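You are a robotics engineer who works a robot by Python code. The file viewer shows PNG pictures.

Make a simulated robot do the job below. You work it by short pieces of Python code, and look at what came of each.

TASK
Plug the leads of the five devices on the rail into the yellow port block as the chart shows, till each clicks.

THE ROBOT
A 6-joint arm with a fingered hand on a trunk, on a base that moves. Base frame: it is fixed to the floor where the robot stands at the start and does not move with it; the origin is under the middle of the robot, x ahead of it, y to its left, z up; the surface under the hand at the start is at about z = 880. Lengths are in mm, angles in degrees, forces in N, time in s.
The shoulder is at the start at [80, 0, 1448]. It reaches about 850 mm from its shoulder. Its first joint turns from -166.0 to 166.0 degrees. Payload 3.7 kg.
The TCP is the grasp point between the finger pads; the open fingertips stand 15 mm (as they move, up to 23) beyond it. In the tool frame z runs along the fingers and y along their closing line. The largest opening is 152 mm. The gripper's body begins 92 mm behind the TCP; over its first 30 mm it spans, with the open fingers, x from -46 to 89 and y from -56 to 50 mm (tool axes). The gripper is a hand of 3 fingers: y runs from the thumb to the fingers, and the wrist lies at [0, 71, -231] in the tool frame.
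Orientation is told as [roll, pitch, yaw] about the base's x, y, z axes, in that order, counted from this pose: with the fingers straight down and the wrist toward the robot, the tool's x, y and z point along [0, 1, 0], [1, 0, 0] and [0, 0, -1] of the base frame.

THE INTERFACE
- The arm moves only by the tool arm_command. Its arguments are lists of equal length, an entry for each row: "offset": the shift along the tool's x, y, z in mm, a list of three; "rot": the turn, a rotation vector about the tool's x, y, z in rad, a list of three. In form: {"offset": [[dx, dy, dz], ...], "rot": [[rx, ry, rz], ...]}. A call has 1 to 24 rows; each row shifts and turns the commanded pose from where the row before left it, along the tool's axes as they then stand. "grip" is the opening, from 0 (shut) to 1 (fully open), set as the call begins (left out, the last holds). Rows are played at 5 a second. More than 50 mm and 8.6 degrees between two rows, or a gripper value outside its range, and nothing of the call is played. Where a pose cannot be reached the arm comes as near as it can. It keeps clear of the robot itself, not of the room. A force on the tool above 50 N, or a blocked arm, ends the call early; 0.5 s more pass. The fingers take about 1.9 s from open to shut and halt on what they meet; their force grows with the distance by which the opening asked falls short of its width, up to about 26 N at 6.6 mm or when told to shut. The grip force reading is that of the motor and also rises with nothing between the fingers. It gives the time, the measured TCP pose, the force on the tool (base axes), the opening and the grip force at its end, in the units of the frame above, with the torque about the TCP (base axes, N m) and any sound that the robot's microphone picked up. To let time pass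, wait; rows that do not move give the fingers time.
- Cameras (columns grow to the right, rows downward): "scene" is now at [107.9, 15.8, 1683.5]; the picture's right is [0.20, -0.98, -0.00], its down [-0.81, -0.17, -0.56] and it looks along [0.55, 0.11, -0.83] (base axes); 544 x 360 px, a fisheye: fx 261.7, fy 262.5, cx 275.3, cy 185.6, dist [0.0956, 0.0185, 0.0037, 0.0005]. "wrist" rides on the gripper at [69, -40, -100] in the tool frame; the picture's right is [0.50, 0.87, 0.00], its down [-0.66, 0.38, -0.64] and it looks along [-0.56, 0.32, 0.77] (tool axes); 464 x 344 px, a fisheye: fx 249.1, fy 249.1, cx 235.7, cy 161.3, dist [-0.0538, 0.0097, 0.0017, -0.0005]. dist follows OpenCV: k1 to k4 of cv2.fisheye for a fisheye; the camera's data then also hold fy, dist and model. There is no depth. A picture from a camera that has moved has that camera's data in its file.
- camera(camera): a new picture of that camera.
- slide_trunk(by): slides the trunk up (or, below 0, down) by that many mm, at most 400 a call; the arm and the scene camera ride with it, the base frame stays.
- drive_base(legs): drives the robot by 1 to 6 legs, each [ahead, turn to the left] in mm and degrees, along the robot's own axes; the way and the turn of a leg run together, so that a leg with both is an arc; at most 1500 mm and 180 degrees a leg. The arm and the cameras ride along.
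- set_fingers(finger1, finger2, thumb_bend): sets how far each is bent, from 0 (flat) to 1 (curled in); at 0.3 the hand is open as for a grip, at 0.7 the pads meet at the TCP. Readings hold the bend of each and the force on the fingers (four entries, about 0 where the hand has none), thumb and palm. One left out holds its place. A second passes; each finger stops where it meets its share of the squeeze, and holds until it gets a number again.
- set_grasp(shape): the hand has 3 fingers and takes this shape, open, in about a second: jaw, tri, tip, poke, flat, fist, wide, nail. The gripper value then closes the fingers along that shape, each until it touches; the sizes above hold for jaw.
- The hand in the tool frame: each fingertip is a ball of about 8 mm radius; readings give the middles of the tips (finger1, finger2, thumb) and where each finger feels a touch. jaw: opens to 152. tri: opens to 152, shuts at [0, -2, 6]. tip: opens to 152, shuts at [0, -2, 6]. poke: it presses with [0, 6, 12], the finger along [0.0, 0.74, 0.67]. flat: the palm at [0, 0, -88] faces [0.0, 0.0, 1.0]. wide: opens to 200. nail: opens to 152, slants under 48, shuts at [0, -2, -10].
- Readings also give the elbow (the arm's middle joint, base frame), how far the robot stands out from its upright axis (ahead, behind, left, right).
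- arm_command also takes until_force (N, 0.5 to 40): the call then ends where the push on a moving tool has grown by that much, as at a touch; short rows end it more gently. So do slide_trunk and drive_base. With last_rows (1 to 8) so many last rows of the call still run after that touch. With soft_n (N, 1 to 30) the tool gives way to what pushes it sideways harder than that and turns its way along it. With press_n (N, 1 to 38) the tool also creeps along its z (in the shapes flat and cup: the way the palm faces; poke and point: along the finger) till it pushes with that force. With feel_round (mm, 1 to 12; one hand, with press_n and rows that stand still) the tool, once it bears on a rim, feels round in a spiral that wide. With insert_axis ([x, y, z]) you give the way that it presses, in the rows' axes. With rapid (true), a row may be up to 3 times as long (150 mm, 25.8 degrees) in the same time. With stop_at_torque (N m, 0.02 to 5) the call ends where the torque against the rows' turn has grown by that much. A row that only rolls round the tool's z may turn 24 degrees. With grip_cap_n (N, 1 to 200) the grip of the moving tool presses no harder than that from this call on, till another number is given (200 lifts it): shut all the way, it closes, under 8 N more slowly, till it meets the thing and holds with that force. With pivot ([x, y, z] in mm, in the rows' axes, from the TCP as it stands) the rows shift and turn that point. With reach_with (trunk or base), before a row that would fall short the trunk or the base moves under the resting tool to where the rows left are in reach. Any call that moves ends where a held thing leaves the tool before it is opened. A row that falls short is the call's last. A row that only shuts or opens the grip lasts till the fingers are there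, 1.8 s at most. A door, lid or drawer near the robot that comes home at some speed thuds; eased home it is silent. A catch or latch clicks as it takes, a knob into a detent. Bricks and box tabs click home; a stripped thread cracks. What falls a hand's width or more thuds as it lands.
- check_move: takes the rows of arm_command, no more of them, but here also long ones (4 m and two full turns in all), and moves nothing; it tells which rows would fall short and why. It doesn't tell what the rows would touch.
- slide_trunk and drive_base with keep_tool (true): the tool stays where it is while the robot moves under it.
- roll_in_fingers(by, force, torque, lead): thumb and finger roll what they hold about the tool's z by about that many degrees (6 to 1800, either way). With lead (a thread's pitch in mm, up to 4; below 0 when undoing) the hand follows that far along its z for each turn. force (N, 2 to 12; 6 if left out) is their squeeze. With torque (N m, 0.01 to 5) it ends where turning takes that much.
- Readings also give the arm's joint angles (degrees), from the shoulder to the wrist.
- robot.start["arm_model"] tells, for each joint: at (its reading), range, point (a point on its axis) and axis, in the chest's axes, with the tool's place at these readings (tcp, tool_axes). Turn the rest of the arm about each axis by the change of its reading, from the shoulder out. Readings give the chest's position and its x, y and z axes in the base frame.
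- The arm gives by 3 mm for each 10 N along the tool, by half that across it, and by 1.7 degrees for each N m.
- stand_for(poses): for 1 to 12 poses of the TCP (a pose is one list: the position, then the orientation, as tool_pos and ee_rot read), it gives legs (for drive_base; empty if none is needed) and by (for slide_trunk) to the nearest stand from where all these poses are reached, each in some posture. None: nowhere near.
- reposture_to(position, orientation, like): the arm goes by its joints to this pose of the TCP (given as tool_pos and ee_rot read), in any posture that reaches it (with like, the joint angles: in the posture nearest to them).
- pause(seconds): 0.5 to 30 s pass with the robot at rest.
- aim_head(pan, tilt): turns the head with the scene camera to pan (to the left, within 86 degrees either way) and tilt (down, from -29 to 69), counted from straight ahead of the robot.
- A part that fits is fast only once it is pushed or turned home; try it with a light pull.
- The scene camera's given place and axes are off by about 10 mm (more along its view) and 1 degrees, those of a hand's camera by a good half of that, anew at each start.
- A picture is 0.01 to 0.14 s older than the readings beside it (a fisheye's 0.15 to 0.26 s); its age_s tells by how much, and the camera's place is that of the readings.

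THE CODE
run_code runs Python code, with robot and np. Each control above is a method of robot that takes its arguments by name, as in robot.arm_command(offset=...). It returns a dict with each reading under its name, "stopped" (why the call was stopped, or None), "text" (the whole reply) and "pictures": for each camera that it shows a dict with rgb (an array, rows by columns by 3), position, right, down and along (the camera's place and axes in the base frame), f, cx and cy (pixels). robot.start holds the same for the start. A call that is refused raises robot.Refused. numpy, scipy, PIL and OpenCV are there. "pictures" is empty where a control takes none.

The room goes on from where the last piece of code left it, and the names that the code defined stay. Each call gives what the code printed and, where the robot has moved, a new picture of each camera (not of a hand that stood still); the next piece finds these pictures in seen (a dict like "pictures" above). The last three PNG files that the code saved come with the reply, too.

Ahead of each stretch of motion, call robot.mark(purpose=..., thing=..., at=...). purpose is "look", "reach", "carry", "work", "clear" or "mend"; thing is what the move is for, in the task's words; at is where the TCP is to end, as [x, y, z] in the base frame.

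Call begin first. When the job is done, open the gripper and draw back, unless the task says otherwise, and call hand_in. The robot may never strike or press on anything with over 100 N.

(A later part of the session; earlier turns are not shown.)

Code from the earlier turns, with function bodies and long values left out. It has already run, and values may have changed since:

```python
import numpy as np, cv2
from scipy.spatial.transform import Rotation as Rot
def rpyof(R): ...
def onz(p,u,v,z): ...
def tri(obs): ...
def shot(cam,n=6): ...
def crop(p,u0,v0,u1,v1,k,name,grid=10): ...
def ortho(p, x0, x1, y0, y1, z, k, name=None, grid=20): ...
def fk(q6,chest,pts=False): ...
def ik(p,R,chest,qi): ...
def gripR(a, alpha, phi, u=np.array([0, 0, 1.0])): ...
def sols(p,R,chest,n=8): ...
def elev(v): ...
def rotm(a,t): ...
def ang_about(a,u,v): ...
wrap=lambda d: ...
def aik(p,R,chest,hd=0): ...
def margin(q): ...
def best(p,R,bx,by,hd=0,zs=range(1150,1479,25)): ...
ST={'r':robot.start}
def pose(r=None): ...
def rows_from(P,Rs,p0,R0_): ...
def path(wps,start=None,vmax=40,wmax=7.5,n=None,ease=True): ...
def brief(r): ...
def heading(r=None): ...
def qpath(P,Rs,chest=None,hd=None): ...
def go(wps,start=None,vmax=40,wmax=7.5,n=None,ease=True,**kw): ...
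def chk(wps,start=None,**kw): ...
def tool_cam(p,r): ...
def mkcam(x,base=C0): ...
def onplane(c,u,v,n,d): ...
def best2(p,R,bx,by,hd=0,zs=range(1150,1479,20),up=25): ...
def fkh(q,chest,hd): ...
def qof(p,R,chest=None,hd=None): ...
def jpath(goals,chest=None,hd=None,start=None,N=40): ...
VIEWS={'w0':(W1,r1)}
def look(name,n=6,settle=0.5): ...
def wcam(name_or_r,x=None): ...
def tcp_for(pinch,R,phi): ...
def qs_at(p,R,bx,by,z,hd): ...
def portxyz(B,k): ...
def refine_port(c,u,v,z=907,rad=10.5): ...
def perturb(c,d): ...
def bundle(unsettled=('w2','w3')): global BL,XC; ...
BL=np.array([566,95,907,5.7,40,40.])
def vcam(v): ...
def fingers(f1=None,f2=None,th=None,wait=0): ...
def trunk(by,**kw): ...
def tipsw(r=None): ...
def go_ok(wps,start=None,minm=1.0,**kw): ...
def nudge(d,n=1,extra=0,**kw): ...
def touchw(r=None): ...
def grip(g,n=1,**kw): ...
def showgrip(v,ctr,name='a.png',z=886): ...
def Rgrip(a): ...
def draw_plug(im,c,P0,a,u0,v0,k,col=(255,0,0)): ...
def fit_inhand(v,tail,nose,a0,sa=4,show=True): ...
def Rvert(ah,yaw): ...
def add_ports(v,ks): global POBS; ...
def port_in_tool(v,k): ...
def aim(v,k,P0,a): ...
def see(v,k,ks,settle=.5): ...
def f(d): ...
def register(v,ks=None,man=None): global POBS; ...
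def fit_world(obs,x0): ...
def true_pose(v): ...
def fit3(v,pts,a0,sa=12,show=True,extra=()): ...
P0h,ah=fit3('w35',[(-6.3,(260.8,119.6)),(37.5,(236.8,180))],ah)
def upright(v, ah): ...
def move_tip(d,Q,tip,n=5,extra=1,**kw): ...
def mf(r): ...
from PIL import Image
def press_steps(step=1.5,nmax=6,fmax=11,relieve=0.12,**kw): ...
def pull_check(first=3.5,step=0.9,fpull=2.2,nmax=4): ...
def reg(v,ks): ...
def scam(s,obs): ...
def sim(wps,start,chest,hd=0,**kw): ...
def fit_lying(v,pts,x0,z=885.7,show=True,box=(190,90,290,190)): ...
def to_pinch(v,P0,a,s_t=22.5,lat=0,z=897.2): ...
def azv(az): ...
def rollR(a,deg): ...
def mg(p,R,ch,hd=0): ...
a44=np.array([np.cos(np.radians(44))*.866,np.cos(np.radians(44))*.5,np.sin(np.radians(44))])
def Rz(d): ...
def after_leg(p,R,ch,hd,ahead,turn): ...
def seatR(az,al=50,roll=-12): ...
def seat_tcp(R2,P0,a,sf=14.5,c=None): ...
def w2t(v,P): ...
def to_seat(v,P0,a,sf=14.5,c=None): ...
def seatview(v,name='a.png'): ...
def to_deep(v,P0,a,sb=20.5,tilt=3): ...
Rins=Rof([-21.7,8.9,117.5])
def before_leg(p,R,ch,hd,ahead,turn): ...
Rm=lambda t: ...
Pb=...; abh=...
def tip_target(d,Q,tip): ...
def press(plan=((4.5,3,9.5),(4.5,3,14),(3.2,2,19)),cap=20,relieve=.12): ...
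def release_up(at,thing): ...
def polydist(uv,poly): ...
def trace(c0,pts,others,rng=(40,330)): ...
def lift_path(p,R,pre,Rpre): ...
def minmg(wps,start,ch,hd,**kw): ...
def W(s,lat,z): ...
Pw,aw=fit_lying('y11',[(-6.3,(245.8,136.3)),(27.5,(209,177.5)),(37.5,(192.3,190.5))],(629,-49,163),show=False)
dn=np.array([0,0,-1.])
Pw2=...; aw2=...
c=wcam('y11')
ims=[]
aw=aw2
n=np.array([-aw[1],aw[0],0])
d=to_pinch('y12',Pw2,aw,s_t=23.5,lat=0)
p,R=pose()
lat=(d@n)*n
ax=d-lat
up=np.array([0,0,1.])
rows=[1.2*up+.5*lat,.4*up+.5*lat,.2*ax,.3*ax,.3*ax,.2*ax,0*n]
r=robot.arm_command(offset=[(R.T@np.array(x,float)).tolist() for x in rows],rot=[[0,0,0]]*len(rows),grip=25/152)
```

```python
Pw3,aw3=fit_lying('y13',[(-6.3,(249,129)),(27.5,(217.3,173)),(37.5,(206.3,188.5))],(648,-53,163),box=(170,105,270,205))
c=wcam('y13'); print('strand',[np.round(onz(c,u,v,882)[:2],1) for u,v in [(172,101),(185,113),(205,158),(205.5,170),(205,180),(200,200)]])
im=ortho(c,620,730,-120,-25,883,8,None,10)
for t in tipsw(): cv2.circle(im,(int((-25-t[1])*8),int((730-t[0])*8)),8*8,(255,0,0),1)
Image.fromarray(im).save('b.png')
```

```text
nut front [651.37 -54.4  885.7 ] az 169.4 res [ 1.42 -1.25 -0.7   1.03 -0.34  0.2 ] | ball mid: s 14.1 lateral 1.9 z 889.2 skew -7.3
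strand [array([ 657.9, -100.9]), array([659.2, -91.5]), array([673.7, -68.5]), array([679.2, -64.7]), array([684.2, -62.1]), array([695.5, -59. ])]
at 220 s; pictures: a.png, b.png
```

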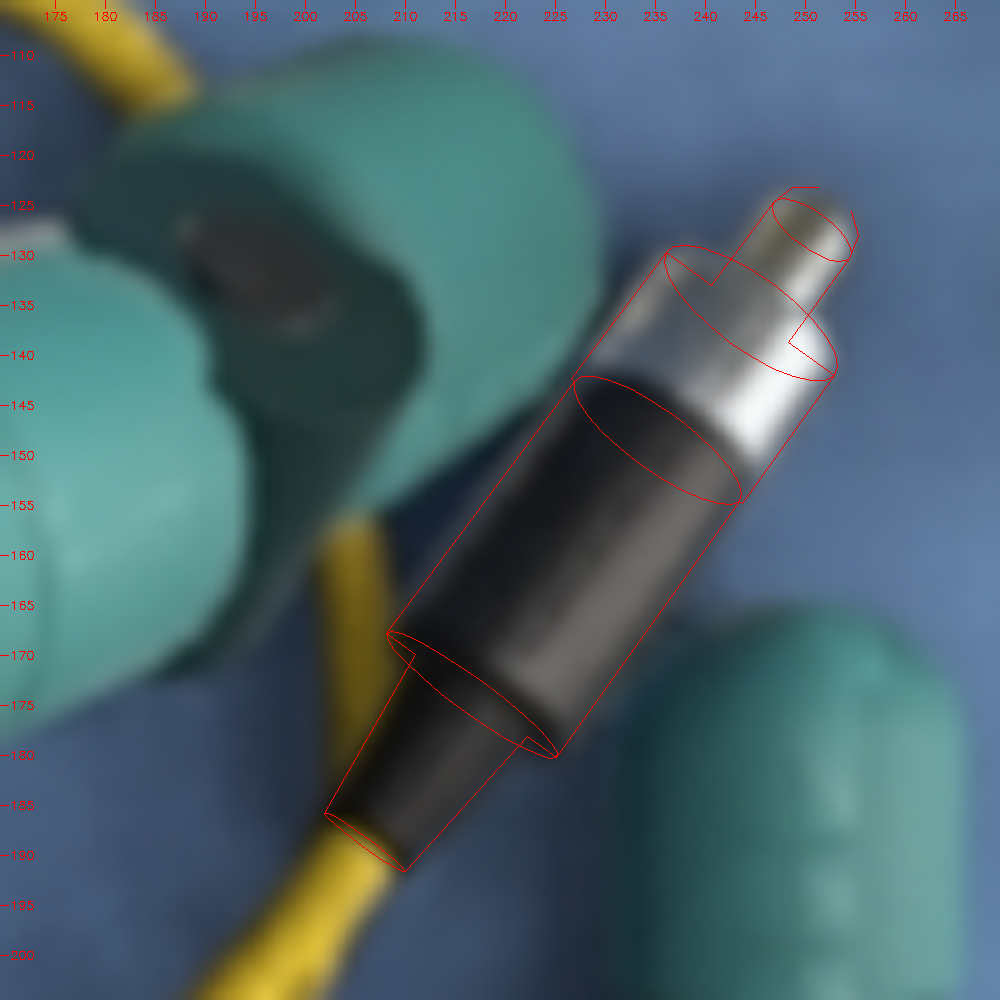

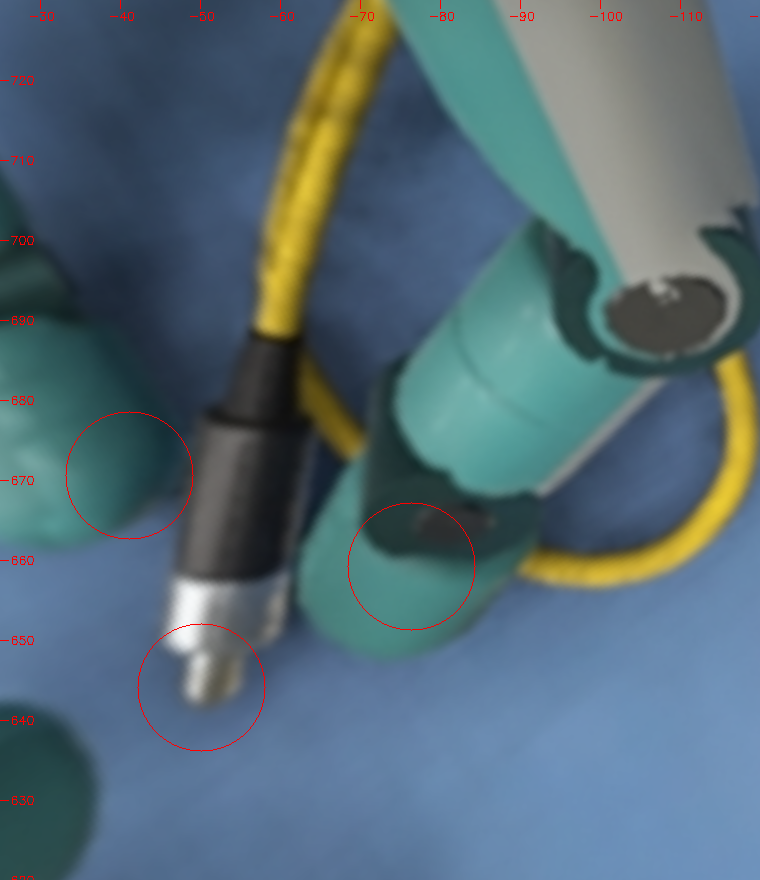

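```python
aw=aw3; n=np.array([-aw[1],aw[0],0]); p,R=pose(); up=np.array([0,0,1.])
rz=(R.T@np.array([0,0,np.radians(2.5)])).tolist()
rows=[-1.2*n,-.7*n-.7*up,-.7*up,0*n,0*n,0*n]
r=robot.arm_command(offset=[(R.T@np.array(x,float)).tolist() for x in rows],rot=[rz,rz]+[[0,0,0]]*4,grip=5/152,grip_cap_n=8); ST['r']=r; brief(r)
w=look('y14',settle=0)
Image.fromarray(np.hstack([crop(VIEWS[v][0],170,90,290,210,6,None,5) for v in ('y14','y5')])).save('b.png'); print(tipsw())
```

```text
t 221.5 stop None pos [666.6, -56.3, 898.3] rpy [41.1, -17.4, 100.3] F [1.3, -0.2, 6.1] T [0.01, 0.0, 0.03]
   q [-10.1, 42.2, 0.0, 29.4, -32.3, -99.0, -119.0] chest [242.0, 7.1, 1429.7] bend [0.72, 0.68, 0.67] ff [3.5, 8.2, 0.0, 0.1, 8.6, 0.0] tips [[4.3, 2.8, 1.9], [-12.3, 7.1, 4.9], [0.5, -12.3, 6.5]]
   extra {'mean force': [0.66, -0.22, 5.91], 'touch': [[0.8, 2.3, 11.0], [-11.3, 2.7, 6.5], [-4.3, -9.3, 7.8]], "joints allow a turn about the tool's z of": [0.0, -50.0]}
[[661.78 -54.88 900.47]
 [670.71 -45.09 889.18]
 [663.88 -67.33 890.26]]
at 222 s; pictures: scene, wrist, b.png
```

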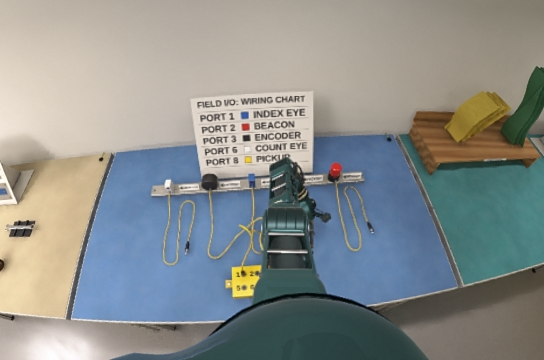

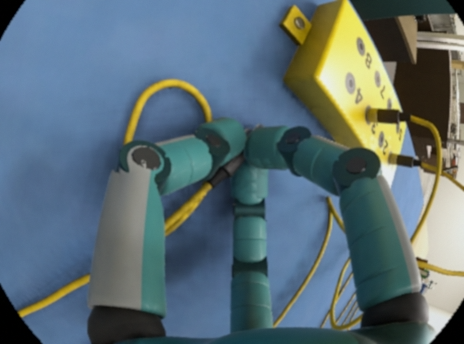

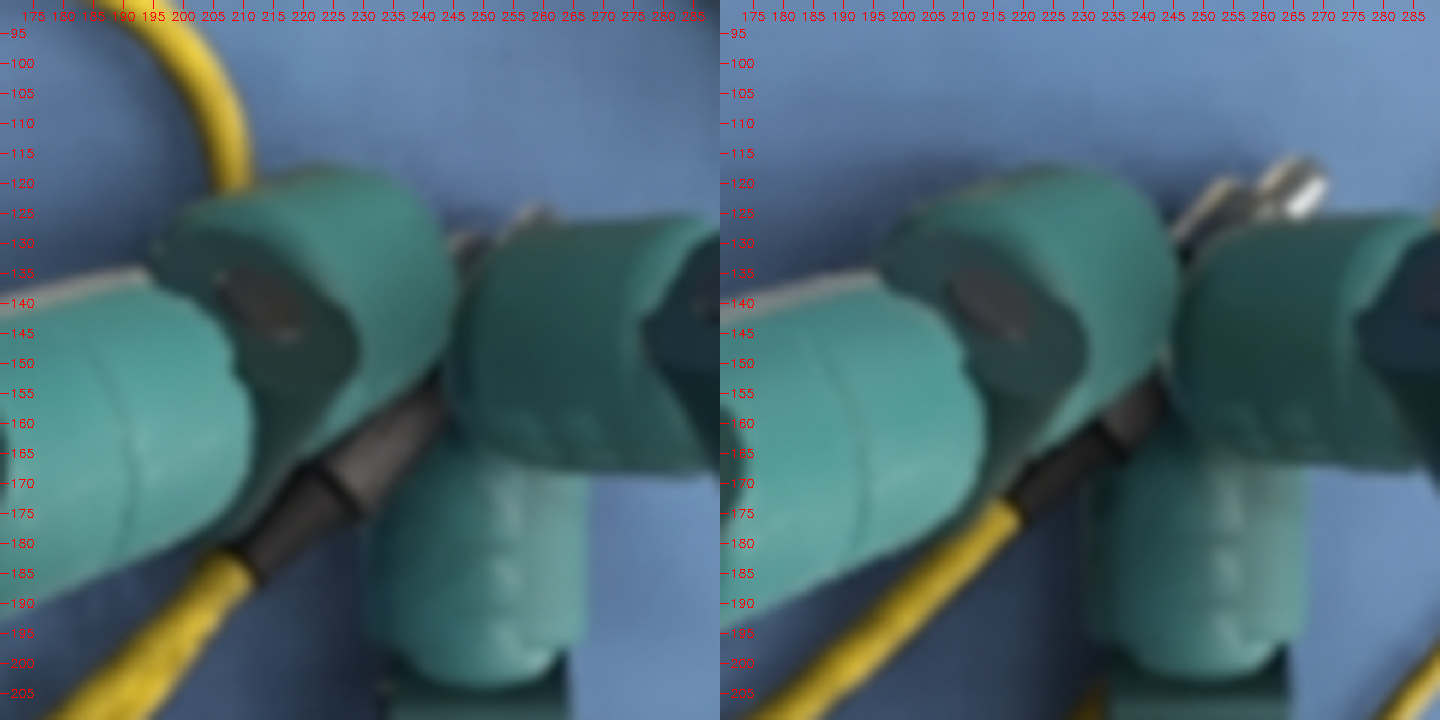

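```python
robot.mark(purpose='carry',thing='pickup plug (yellow) to the corner of the block, with slack in its lead',at=[606,-54,928])
p,R=pose()
rows=[[0,0,1.5],[0,0,2],[0,0,2.5],[-1,0,3],[-2,0,4],[-1,0,2]]
r=robot.arm_command(offset=[(R.T@np.array(x,float)).tolist() for x in rows],rot=[[0,0,0]]*len(rows)); ST['r']=r; brief(r)
w=look('y15',settle=0)
Image.fromarray(np.hstack([crop(VIEWS[v][0],190,100,290,200,7,None,5) for v in ('y15','y6')])).save('b.png')
```

```text
t 223.1 stop None pos [661.8, -53.9, 911.9] rpy [41.0, -17.4, 100.3] F [-0.4, -0.8, 0.1] T [-0.01, -0.02, -0.01]
   q [-10.2, 37.8, 0.0, 41.4, -33.1, -105.4, -123.1] chest [242.4, 7.1, 1429.7] bend [0.71, 0.67, 0.67] ff [0.0, 3.7, 0.2, 0.1, 3.8, 0.0] tips [[6.6, 3.8, 4.1], [-12.1, 7.2, 6.8], [0.5, -12.3, 6.5]]
   extra {'touch': [None, [-10.3, 0.8, 7.6], [-3.8, -9.2, 7.2]], "joints allow a turn about the tool's z of": [10.0, -50.0]}
at 223 s; pictures: scene, wrist, b.png
```

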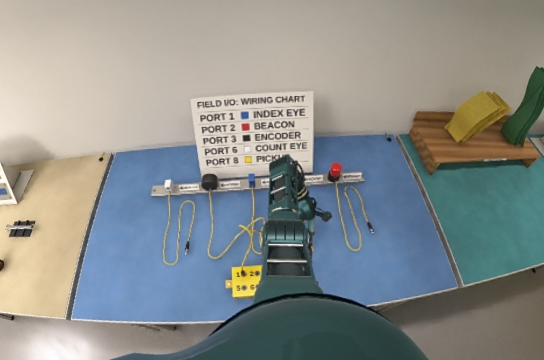

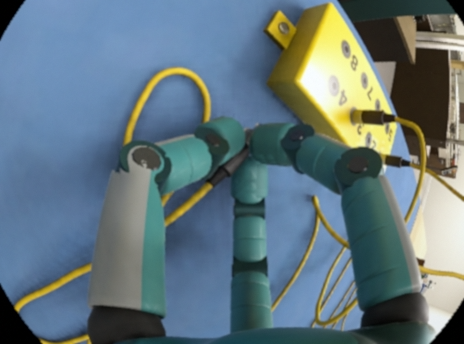

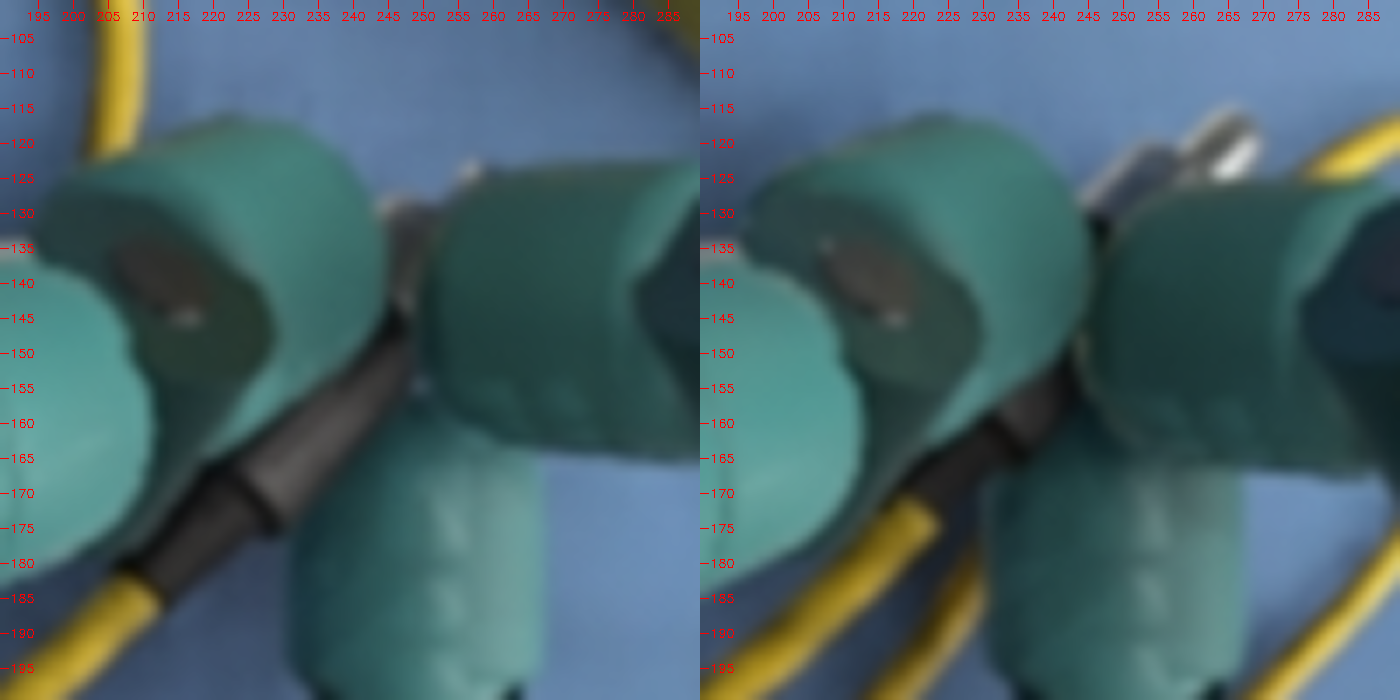

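```python
Pp,ap=fit_inhand('y15',np.array([209.5,183.8]),np.array([257.3,127.5]),a44,show=False)
R2=seatR(160); t1=seat_tcp(R2,Pp,ap,sf=13); print(t1)
p,R=pose(); ch=np.array(ST['r']['chest position']); hd=heading(); a2=azv(160)
for ahead in (-30,-40,-50):
    for dz in (20,27,34):
        p2,Rr,c2,h2=after_leg(p+[0,0,dz],R,ch+[0,0,dz],hd,ahead,0)
        print(ahead,dz,np.round(p2),[round(x,1) for x in (minmg([(t1+[0,0,10],R2),(t1+32*a2+[0,0,10],R2),(t1+[0,0,9],R2)],(p2,Rr),c2,h2,vmax=12),mg(t1-5*a2-[0,0,8],R2,c2,h2))])
```

```text
nut front [ 0.77  0.79 18.74] axis [0.59 0.35 0.73] dev [-0.46 -3.06] res [-0.33  0.01  0.03 -0.28  0.2  -0.98  0.31 -0.12 -0.76] pinch at 14.620173490984714 tip [ 6.05  3.92 25.33]
[606.6  -53.45 927.6 ]
-30 20 [632. -48. 932.] [np.float64(-1.0), np.float64(11.3)]
-30 27 [632. -48. 939.] [np.float64(0.6), np.float64(11.0)]
-30 34 [632. -48. 946.] [np.float64(2.2), np.float64(8.7)]
-40 20 [622. -46. 932.] [np.float64(0.5), np.float64(8.8)]
-40 27 [622. -46. 939.] [np.float64(2.2), np.float64(5.9)]
-40 34 [622. -46. 946.] [np.float64(3.9), -99]
-50 20 [613. -45. 932.] [np.float64(2.3), -99]
-50 27 [613. -45. 939.] [np.float64(4.0), -99]
-50 34 [613. -45. 946.] [np.float64(5.9), -99]
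at 223 s; pictures: none, as the robot has not moved
```

```python
held=lambda:min(ST['r']['finger forces'][1],ST['r']['finger forces'][4])>1.2
trunk(29); assert held()
r=robot.drive_base(legs=[[-39,0]]); ST['r']=r; brief(r); assert held()
ST['r']=robot.pause(seconds=.6)
go_ok([(t1+[0,0,10],R2),(t1+32*a2+[0,0,10],R2),(t1+[0,0,9],R2)],vmax=12,wmax=6,minm=0.3)
w=look('y16',settle=.5); brief(ST['r']); seatview('y16')
```

```text
t 224.2 stop None pos [663.5, -54.9, 941.3] rpy [41.2, -17.6, 100.2] F [0.0, 0.0, -0.1] T [-0.02, 0.01, -0.02]
   q [-10.2, 37.6, 0.0, 42.4, -33.2, -106.0, -123.5] chest [241.8, 6.0, 1457.5] bend [0.71, 0.67, 0.67] ff [0.0, 3.8, 0.0, 0.0, 3.6, 0.0] tips [[6.6, 3.8, 4.1], [-12.1, 7.2, 6.8], [0.5, -12.3, 6.5]]
   extra {'touch': [None, [-10.1, 1.3, 8.8], [-3.7, -9.5, 7.1]]}
t 225.6 stop None pos [619.9, -47.2, 942.6] rpy [41.0, -17.3, 100.4] F [-0.6, 0.8, -0.1] T [-0.02, -0.04, 0.0]
   q [-10.2, 37.6, 0.0, 42.2, -33.2, -105.9, -123.4] chest [198.9, 14.9, 1457.7] bend [0.71, 0.67, 0.67] ff [0.0, 3.8, 0.0, 0.1, 3.6, 0.0] tips [[6.6, 3.8, 4.1], [-12.1, 7.2, 6.8], [0.5, -12.3, 6.5]]
   extra {'touch': [None, [-9.6, 0.8, 7.3], [-3.9, -8.9, 7.3]]}
t 228.8 stop None pos [608.7, -55.3, 934.5] rpy [41.1, -33.8, 92.6] F [-0.4, -1.0, -0.2] T [0.01, 0.02, -0.03]
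   q [-0.6, 38.1, 0.0, 39.2, -19.0, -104.4, -128.3] chest [204.8, 12.9, 1457.9] bend [0.71, 0.67, 0.67] ff [0.0, 3.1, 0.0, 0.0, 3.3, 0.0] tips [[6.6, 3.8, 4.1], [-12.1, 7.2, 6.8], [0.2, -13.9, 5.9]]
   extra {'touch': [None, [-9.7, 1.2, 7.8], [-3.7, -9.1, 8.0]], "joints allow a turn about the tool's z of": [10.0, -50.0]}
t 229.3 stop None pos [608.5, -55.3, 934.4] rpy [41.0, -33.8, 92.5] F [0.4, 0.3, 0.0] T [-0.02, 0.01, -0.05]
   q [-0.6, 37.9, 0.0, 39.5, -19.1, -104.5, -128.3] chest [204.6, 13.0, 1457.9] bend [0.71, 0.67, 0.67] ff [0.0, 3.0, 0.0, 0.0, 3.3, 0.1] tips [[6.6, 3.8, 4.1], [-12.1, 7.2, 6.8], [0.2, -13.9, 5.9]]
   extra {'mean force': [-0.13, -0.5, -0.2], 'touch': [None, [-10.3, 0.4, 8.8], [-4.1, -8.7, 7.4]]}
at 229 s; pictures: scene, wrist, a.png
```

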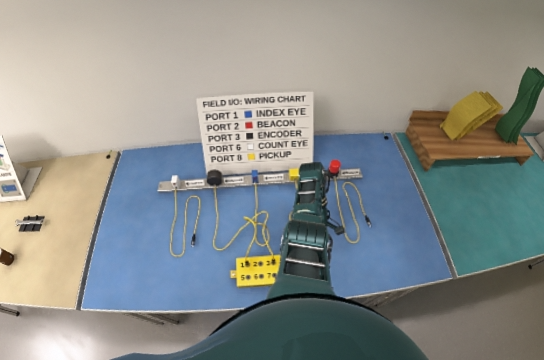

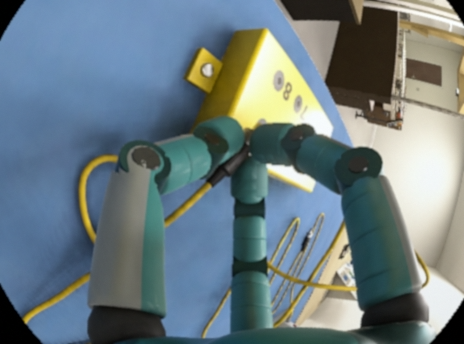

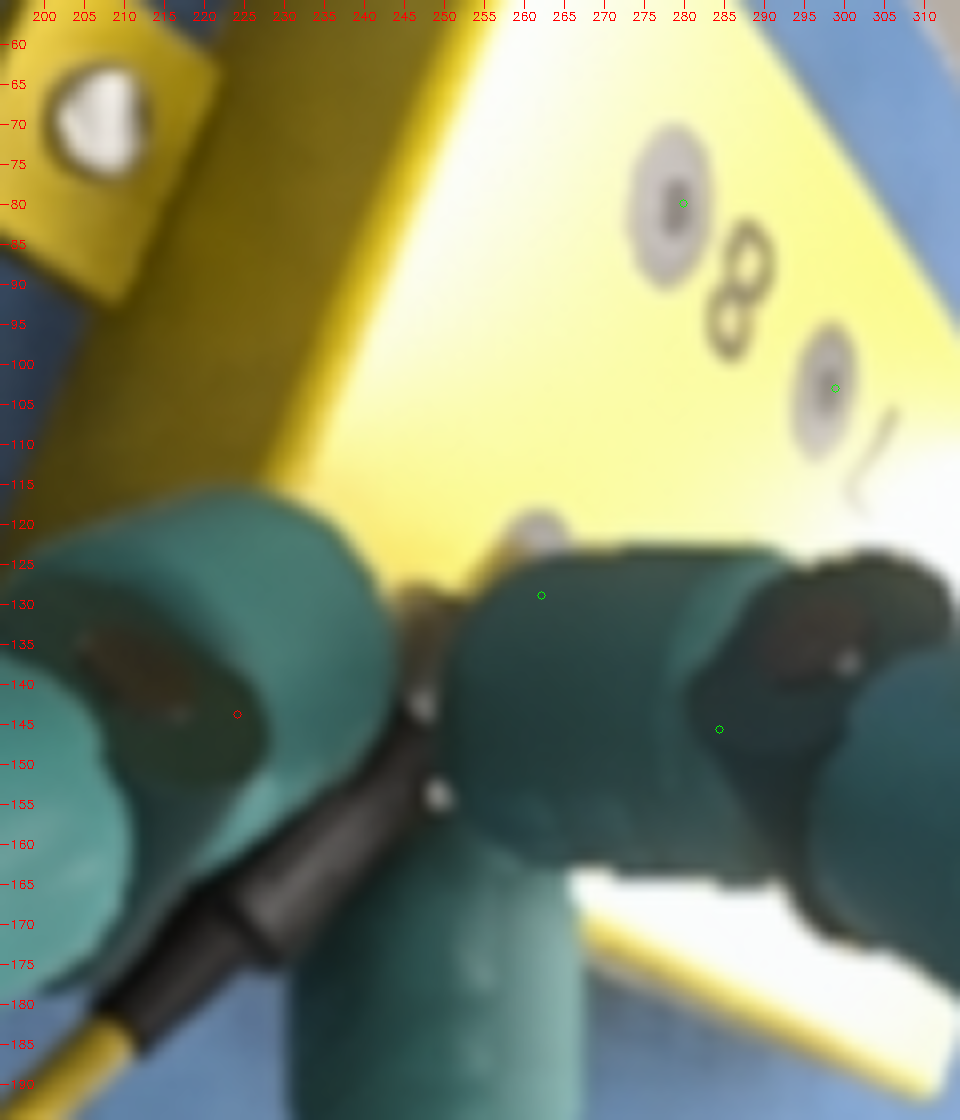

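```python
register('y16',man={8:(278.2,80.3),7:(297.4,103.3)})
Pp,ap=fit_inhand('y16',np.array([208.8,184.0]),np.array([258.3,127.3]),ap,show=False)
d=to_seat('y16',Pp,ap,sf=13.5)
p,R=pose()
rows=[d*[.6,.6,.35],d*[.4,.4,.4],d*[0,0,.25]+[0,0,-.4],d*0+[0,0,-.5],d*0]
r=robot.arm_command(offset=[(R.T@x).tolist() for x in rows],rot=[[0,0,0]]*5); ST['r']=r; brief(r); print(r['opening'])
w=look('y17',settle=0); seatview('y17')
```

```text
y16 VD [-0.58  0.18  0.9   0.04  0.03  0.01] res [ 0.1 -0.1  0.   0. ]
nut front [ 0.85  1.11 18.8 ] axis [0.62 0.35 0.7 ] dev [0.96 2.56] res [ 0.02 -0.3  -0.35  0.03 -0.09 -0.94  0.55  0.24  0.64] pinch at 14.346796873396212 tip [ 6.45  4.26 25.11]
move [-1.68  1.16 -7.39] plug axis [-0.94  0.32  0.09]
t 230.8 stop None pos [605.6, -54.4, 927.2] rpy [41.1, -34.0, 92.5] F [-0.1, -0.3, 4.5] T [0.0, 0.0, 0.0]
   q [-0.7, 38.4, 0.0, 36.7, -18.8, -102.4, -127.5] chest [203.8, 13.8, 1458.4] bend [0.72, 0.68, 0.67] ff [1.4, 8.7, 0.0, 0.0, 7.5, 0.1] tips [[4.7, 2.0, 2.3], [-11.3, 6.9, 5.9], [-0.2, -12.3, 6.2]]
   extra {'touch': [[0.3, 0.9, 11.4], [-9.6, 0.4, 6.6], [-3.9, -9.2, 7.1]], "joints allow a turn about the tool's z of": [10.0, -50.0]}
9.9
at 231 s; pictures: scene, wrist, a.png
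```

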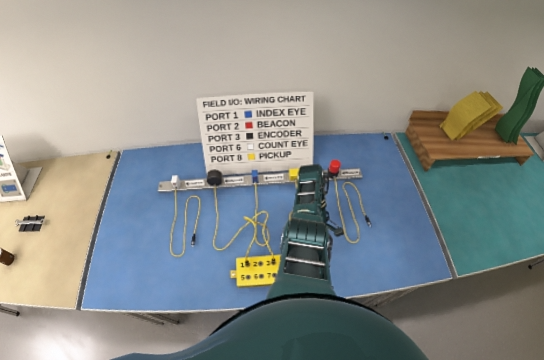

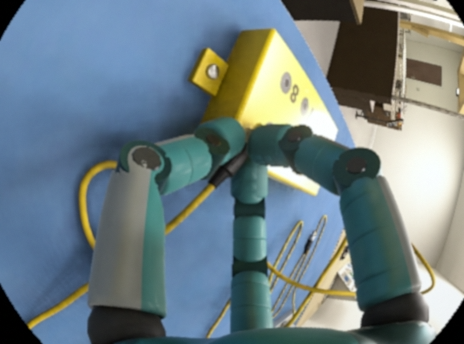

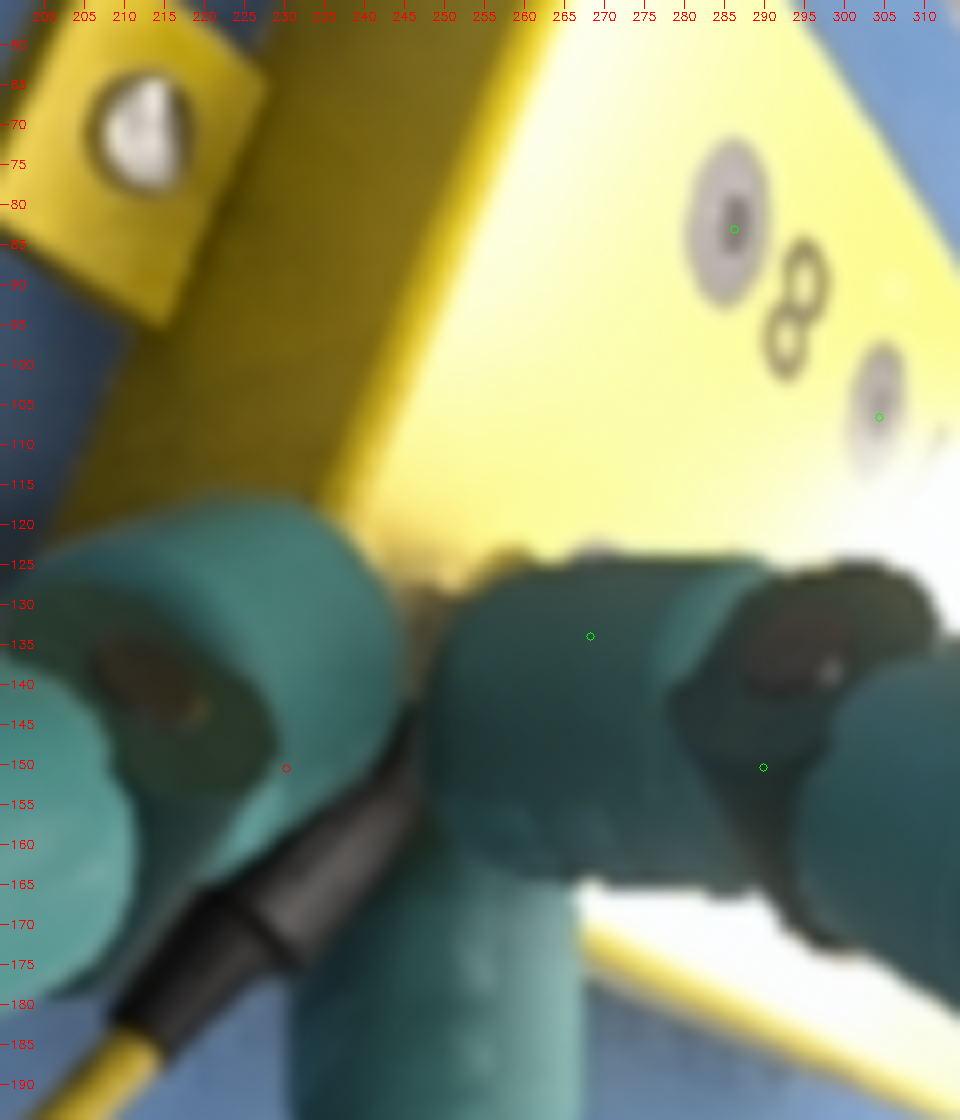

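```python
robot.mark(purpose='reach',thing='pickup plug on the corner of the block, for a deep three-tip grip',at=[611.5,-55.5,921])
p,R=pose(); d=np.array([5.9,-1.2,-4.9])
rows=[d*[.45,.45,.55],d*[.4,.4,.35],d*[.15,.15,.1]]
r=robot.arm_command(offset=[(R.T@x).tolist() for x in rows],rot=[[0,0,0]]*3,grip=14.2/152); ST['r']=r; brief(r)
w=look('y18',settle=0)
Image.fromarray(np.hstack([crop(VIEWS[v][0],200,95,300,195,6,None,5) for v in ('y18','b8','w32')])).save('b.png')
```

```text
t 231.9 stop None pos [611.0, -55.5, 923.7] rpy [41.1, -33.8, 92.5] F [-0.5, 0.2, 5.4] T [0.02, 0.04, 0.03]
   q [-0.7, 42.2, 0.0, 27.9, -18.6, -97.8, -126.0] chest [203.6, 13.7, 1458.3] bend [0.7, 0.66, 0.66] ff [4.8, 0.5, 0.0, 0.1, 0.3, 0.0] tips [[9.4, 5.1, 4.2], [-14.9, 8.0, 6.6], [0.3, -15.6, 5.7]]
   extra {'touch': [[7.3, 5.3, 13.2], [-9.3, 1.7, 5.1], [-3.0, -7.5, 6.2]], "joints allow a turn about the tool's z of": [0.0, -50.0]}
at 232 s; pictures: scene, wrist, b.png
```

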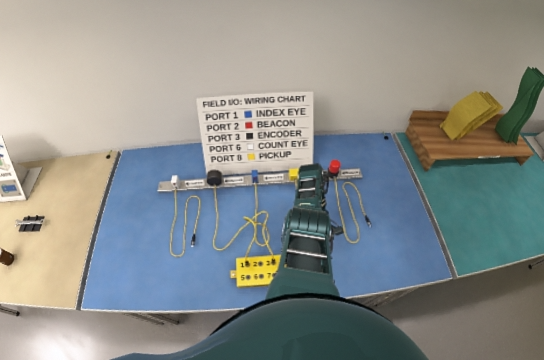

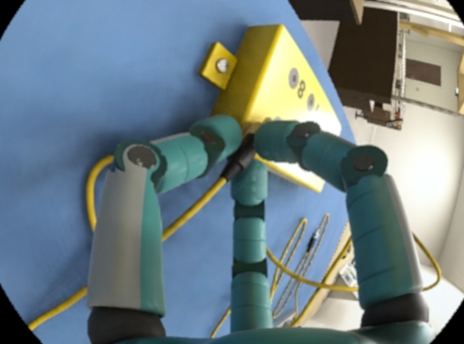

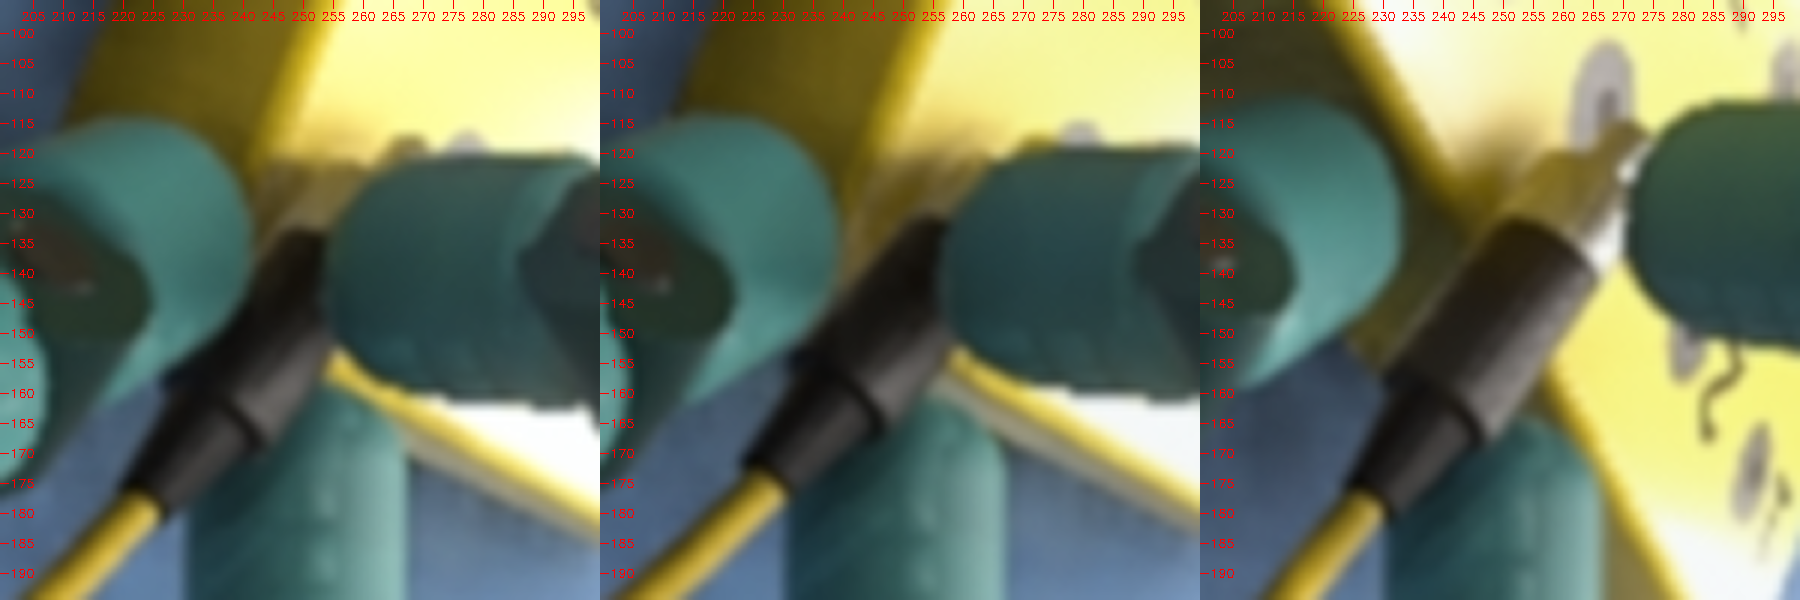

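```python
p,R=pose(); print(ST['r']['opening'])
rows=[[.6,-.2,-1.4],[.4,-.1,-.7]]
r=robot.arm_command(offset=[(R.T@np.array(x)).tolist() for x in rows],rot=[[0,0,0]]*2,grip=17.4/152); ST['r']=r; brief(r)
w=look('y19',n=2,settle=0)
if r['finger forces'][0]>.4:
    r=grip(0,n=6,grip_cap_n=15)
w=look('y20',settle=0)
Image.fromarray(np.hstack([crop(VIEWS[v][0],200,95,300,195,6,None,5) for v in ('y19','y20','b9')])).save('b.png')
```

```text
13.8
t 232.8 stop None pos [611.2, -55.8, 921.4] rpy [41.4, -33.9, 92.3] F [-1.6, -0.5, 8.1] T [0.06, 0.14, 0.03]
   q [-0.6, 44.4, 0.0, 22.7, -18.5, -95.1, -125.2] chest [203.3, 13.8, 1458.4] bend [0.69, 0.66, 0.65] ff [9.2, 0.2, 0.0, 0.1, 0.0, 0.1] tips [[11.5, 5.7, 3.9], [-14.0, 8.2, 5.3], [-0.2, -16.8, 5.8]]
   extra {'touch': [[8.2, 6.2, 12.5], None, None], "joints allow a turn about the tool's z of": [0.0, -50.0]}
t 234.9 stop None pos [610.9, -55.3, 920.3] rpy [41.4, -33.9, 92.3] F [-1.7, -0.5, 5.5] T [0.03, 0.15, 0.04]
   q [-0.7, 44.1, 0.0, 23.1, -18.5, -95.2, -125.1] chest [203.5, 13.7, 1458.4] bend [0.67, 0.68, 0.67] ff [13.5, 11.9, 0.1, 0.0, 10.8, 0.0] tips [[13.2, 8.0, 4.7], [-11.1, 5.3, 5.0], [0.4, -10.7, 4.9]]
   extra {'mean force': [-0.43, -0.16, 5.11], 'touch': [[9.1, 7.1, 11.7], [-5.7, 3.6, 3.3], [-1.6, -6.0, 2.9]], "joints allow a turn about the tool's z of": [0.0, -50.0]}
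opening 12.5 force 15.4
at 235 s; pictures: scene, wrist, b.png
```

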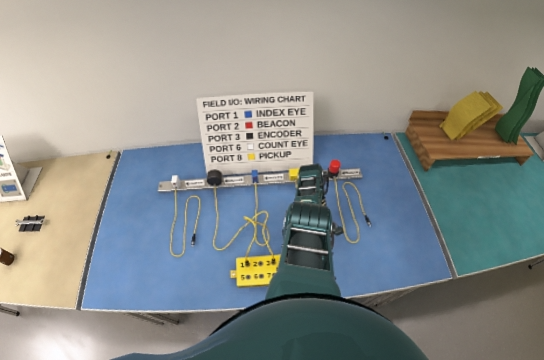

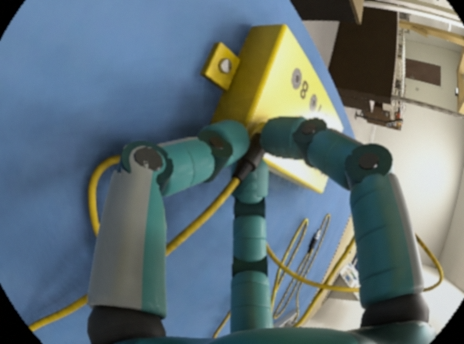

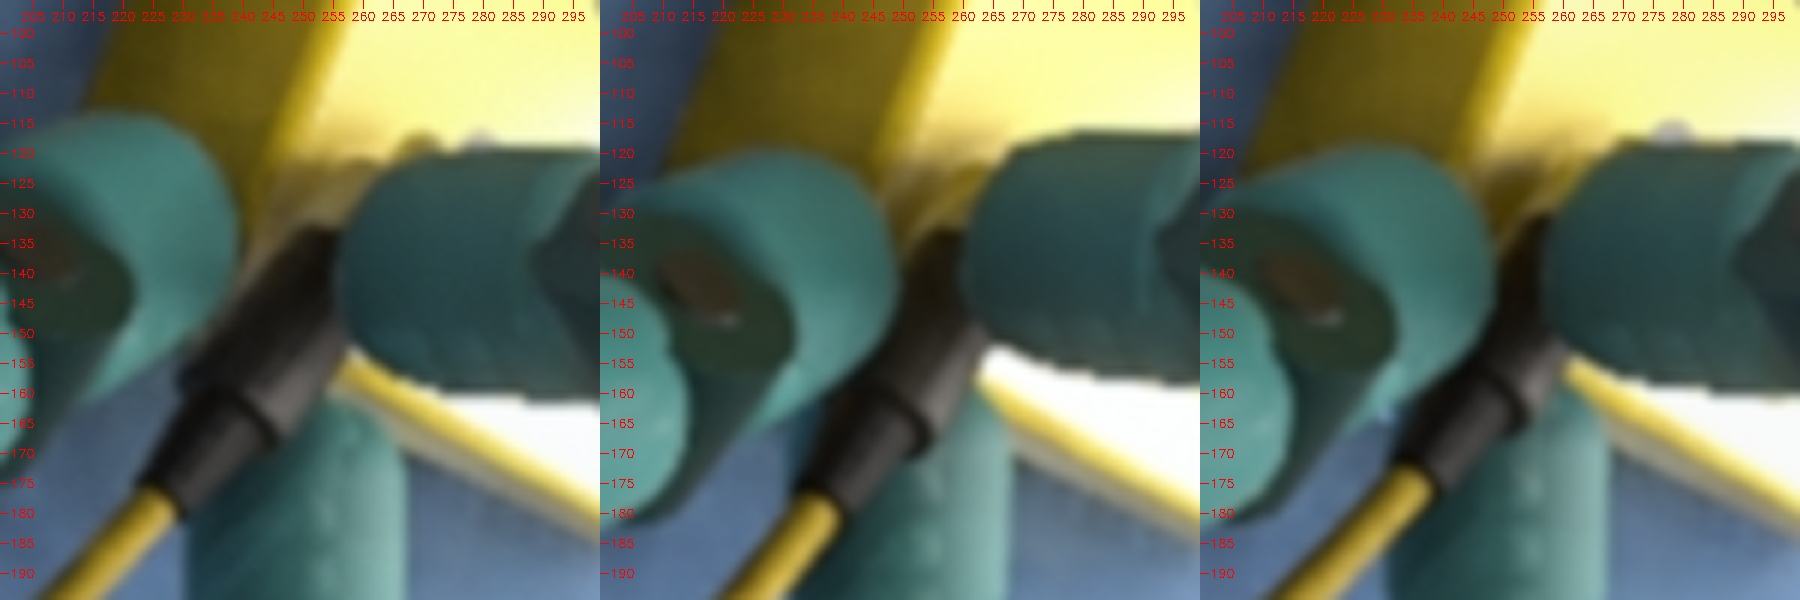

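```python
P8=portxyz(BL,8); ahm=(ah+abh)/np.linalg.norm(ah+abh); tipm=(P0h+9*ah+Pb+9*abh)/2
R1=Rz(14)@Rins; aw=R1@ahm; ax=np.cross(aw,[0,0,-1.]); R1=Rot.from_rotvec(ax).as_matrix()@R1; print(rpyof(R1))
tp=P8-R1@tipm; print(P8,tp)
p,R=pose(); ch=np.array(ST['r']['chest position']); hd=heading()
for leg in ([-84,4],[-84,7],[-90,7]):
    pre,Rpre,c2=before_leg(tp+[0,0,32],R1,ch,hd,*leg); wps=lift_path(p,R,pre,Rpre)
    print(leg,np.round(pre),np.round(c2),round(minmg(wps,(p,R),ch,hd),1),qs_at(tp,R1,*c2,hd+leg[1]),np.linalg.norm((P8-c2)[:2]))
leg=[-84,6]; pre,Rpre,c2=before_leg(tp+[0,0,32],R1,ch,hd,*leg); wps=lift_path(p,R,pre,Rpre); sim(wps,(p,R),ch,hd)
P,Rs,_,_=path(wps); print([np.round(a+b@tipm).tolist() for a,b in zip(P,Rs)])
```

```text
[-22.2   12.93 131.41]
[540.92 -24.99 910.16] [538.3  -26.   942.87]
[-84, 4] [617. -68. 975.] [ 120.   26. 1458.] 7.4 (array([  -3.,  -17.,  118.,  -27.,  -50., -121.]), 29) 423.5629231490637
[-84, 7] [612. -87. 975.] [ 120.   24. 1458.] 7.4 (array([   1.,  -17.,  118.,  -27.,  -49., -122.]), 29) 423.5717073344788
[-90, 7] [618. -89. 975.] [ 114.   25. 1458.] 7.6 (array([   1.,  -16.,  117.,  -26.,  -49., -122.]), 30) 429.5677096631732
   [613. -56. 933.] [  -1.   41.   32.  -19. -101. -127.] 14
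   [613. -59. 937.] [  -1.   33.   51.  -20. -106. -130.] 9
   [612. -62. 939.] [  -1.   27.   67.  -21. -108. -132.] 7
   [612. -64. 941.] [  -1.   22.   78.  -22. -107. -133.] 8
   [612. -67. 944.] [  -2.   17.   88.  -22. -105. -133.] 10
   [612. -69. 948.] [  -2.   12.   97.  -23. -101. -134.] 14
   [613. -71. 953.] [  -2.    8.  105.  -23.  -97. -133.] 18
   [613. -73. 957.] [  -2.    3.  111.  -23.  -92. -133.] 23
   [613. -75. 962.] [  -2.   -2.  116.  -23.  -85. -132.] 30
   [613. -77. 966.] [  -2.   -6.  120.  -23.  -77. -130.] 27
   [614. -79. 970.] [  -1.  -11.  123.  -23.  -67. -128.] 24
   [614. -80. 973.] [  -1.  -15.  124.  -24.  -60. -127.] 23
   [614. -81. 975.] [  -0.  -17.  124.  -24.  -56. -126.] 23
[[585.0, -43.0, 922.0], [585.0, -46.0, 923.0], [587.0, -50.0, 922.0], [588.0, -54.0, 921.0], [591.0, -58.0, 921.0], [593.0, -61.0, 923.0], [597.0, -65.0, 925.0], [600.0, -68.0, 927.0], [604.0, -71.0, 930.0], [608.0, -74.0, 934.0], [612.0, -77.0, 937.0], [615.0, -79.0, 941.0], [617.0, -80.0, 942.0]]
at 235 s; pictures: none, as the robot has not moved
```

```python
def chk_txt(wps,start=None,**kw):
    P,Rs,p0,R0_=path(wps,start,**kw); off,rot=rows_from(P,Rs,p0,R0_); assert len(off)<=24
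    t=robot.check_move(offset=off,rot=rot)['text']; print(t.split('\n')[0]); return t
t=chk_txt(wps+[(pre-[0,0,44],Rpre)]); print(t)
if t.startswith('every row'):
    robot.mark(purpose='carry',thing='pickup plug (yellow) to port 8',at=[538,-26,948])
    go_ok(wps)
    assert min(ST['r']['finger forces'][i] for i in (0,1,4))>3
    r=robot.drive_base(legs=[list(leg)]); ST['r']=r; brief(r)
    w=look('y21',settle=.7); brief(ST['r'])
    g=(np.clip(w['rgb']/255.,0,1)**.7*255).astype(np.uint8); crop(dict(rgb=g),220,85,300,195,10,'b.png',5)
```

```text
every row is in reach
every row is in reach
fingertips at the last pose, as now bent (base frame): [[604.0, -82.0, 919.0], [622.0, -69.0, 928.0], [624.0, -89.0, 928.0]]
t 238.0 stop None pos [614.4, -81.2, 973.7] rpy [-22.5, 13.2, 125.7] F [0.8, -0.8, 0.6] T [-0.02, 0.01, 0.02]
   q [-0.3, -16.8, 0.0, 124.1, -24.1, -55.0, -126.0] chest [203.4, 13.5, 1458.8] bend [0.69, 0.68, 0.67] ff [8.0, 8.6, 0.0, 0.1, 6.9, 0.0] tips [[10.5, 5.8, 4.4], [-11.1, 5.3, 5.0], [0.4, -10.7, 4.9]]
   extra {'touch': [[4.5, 3.6, 7.2], [-6.9, 2.8, 3.9], [-0.4, -6.0, 4.5]], "joints allow a turn about the tool's z of": [80.0, -20.0]}
t 239.7 stop None pos [539.2, -25.4, 974.0] rpy [-22.5, 13.0, 131.6] F [0.0, 0.0, 0.7] T [0.01, 0.01, -0.01]
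   q [-0.5, -16.8, 0.0, 124.1, -24.3, -55.1, -125.8] chest [122.0, 24.0, 1458.3] bend [0.69, 0.68, 0.67] ff [8.3, 8.5, 0.0, 0.0, 7.0, 0.0] tips [[10.5, 5.8, 4.4], [-11.1, 5.3, 5.0], [0.4, -10.7, 4.9]]
   extra {'touch': [[4.6, 3.8, 7.0], [-6.3, 3.3, 4.3], [-0.6, -6.0, 3.9]]}
t 240.4 stop None pos [539.8, -24.5, 973.4] rpy [-22.3, 13.1, 131.6] F [0.3, 0.5, -0.2] T [0.0, 0.01, -0.02]
   q [-0.5, -16.8, 0.0, 124.1, -24.3, -55.1, -125.8] chest [122.3, 24.2, 1458.3] bend [0.69, 0.68, 0.67] ff [8.1, 8.3, 0.1, 0.0, 6.8, 0.0] tips [[10.5, 5.8, 4.4], [-11.1, 5.3, 5.0], [0.4, -10.7, 4.9]]
   extra {'mean force': [0.19, 0.02, -0.32], 'touch': [[5.0, 4.2, 7.0], [-6.8, 4.5, 4.1], [-0.9, -5.9, 4.0]]}
at 240 s; pictures: scene, wrist, b.png
```

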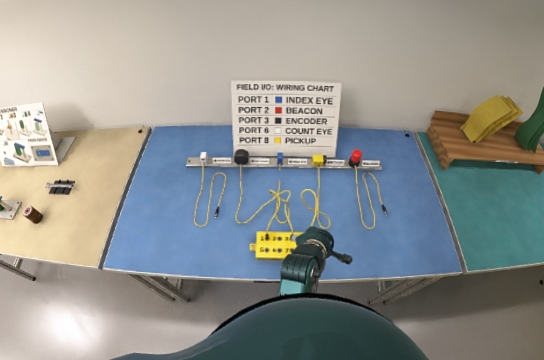

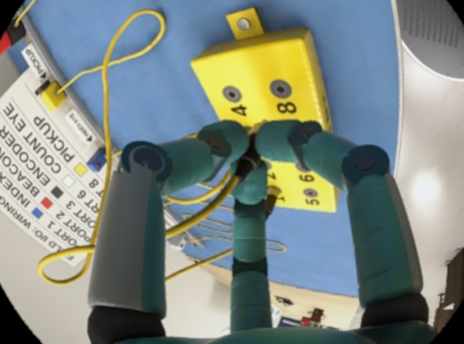

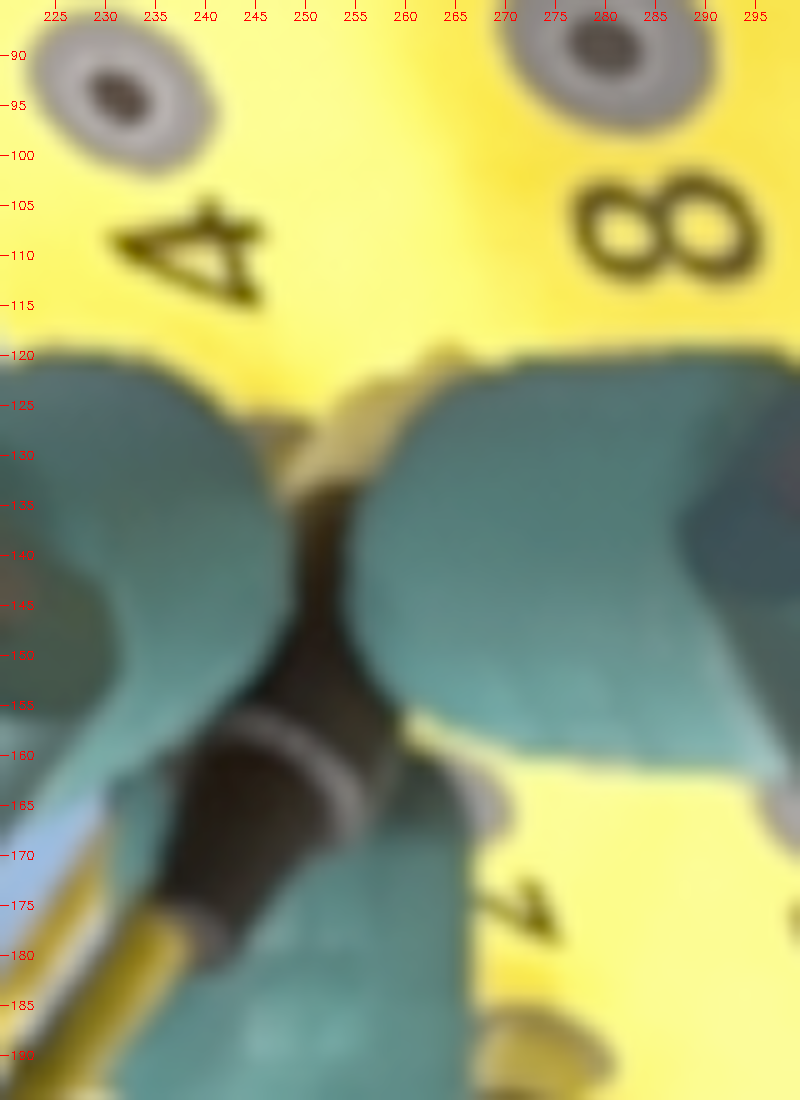

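```python
reg('y21',[4,8,5])
Pyh,ayh=fit3('y21',[(37.5,np.array([238.6,178.3])),(27.5,np.array([246.3,162.6])),(-6.3,np.array([264.3,123.0]))],ahm,sa=12)
d,aw=aim('y21',8,Pyh,ayh)
```

```text
y21 4 [231.59  93.8 ] [-0.43 -0.46] 7.45
y21 8 [280.25  88.81] [-0.64  0.06] 7.8
y21 5 [310.1  192.67] [-1.28 -0.49] 6.92
VD [-0.39 -0.    0.1   0.01 -0.01  0.06]
nut front [ 5.07  5.32 22.27] axis [0.31 0.22 0.92] alpha 67.3 dev [-2.88  1.57] sd [0.42 0.39 0.55 0.91 0.9 ] 
res [ 0.36 -0.66 -0.82  0.72  0.05 -0.24  0.03  1.5   1.47  0.24 -0.56  0.31 -0.24  0.13] 
tips at [np.float64(14.7), np.float64(21.0), np.float64(21.1)] dist [np.float64(11.6), np.float64(10.9), np.float64(11.6)] tip [ 7.9   7.34 30.57]
port - tip (world) [ -1.61  -3.46 -31.24] plug axis (world) [ 0.05  0.04 -1.  ] tilt 3.2802585794055976
at 240 s; pictures: a.png
```

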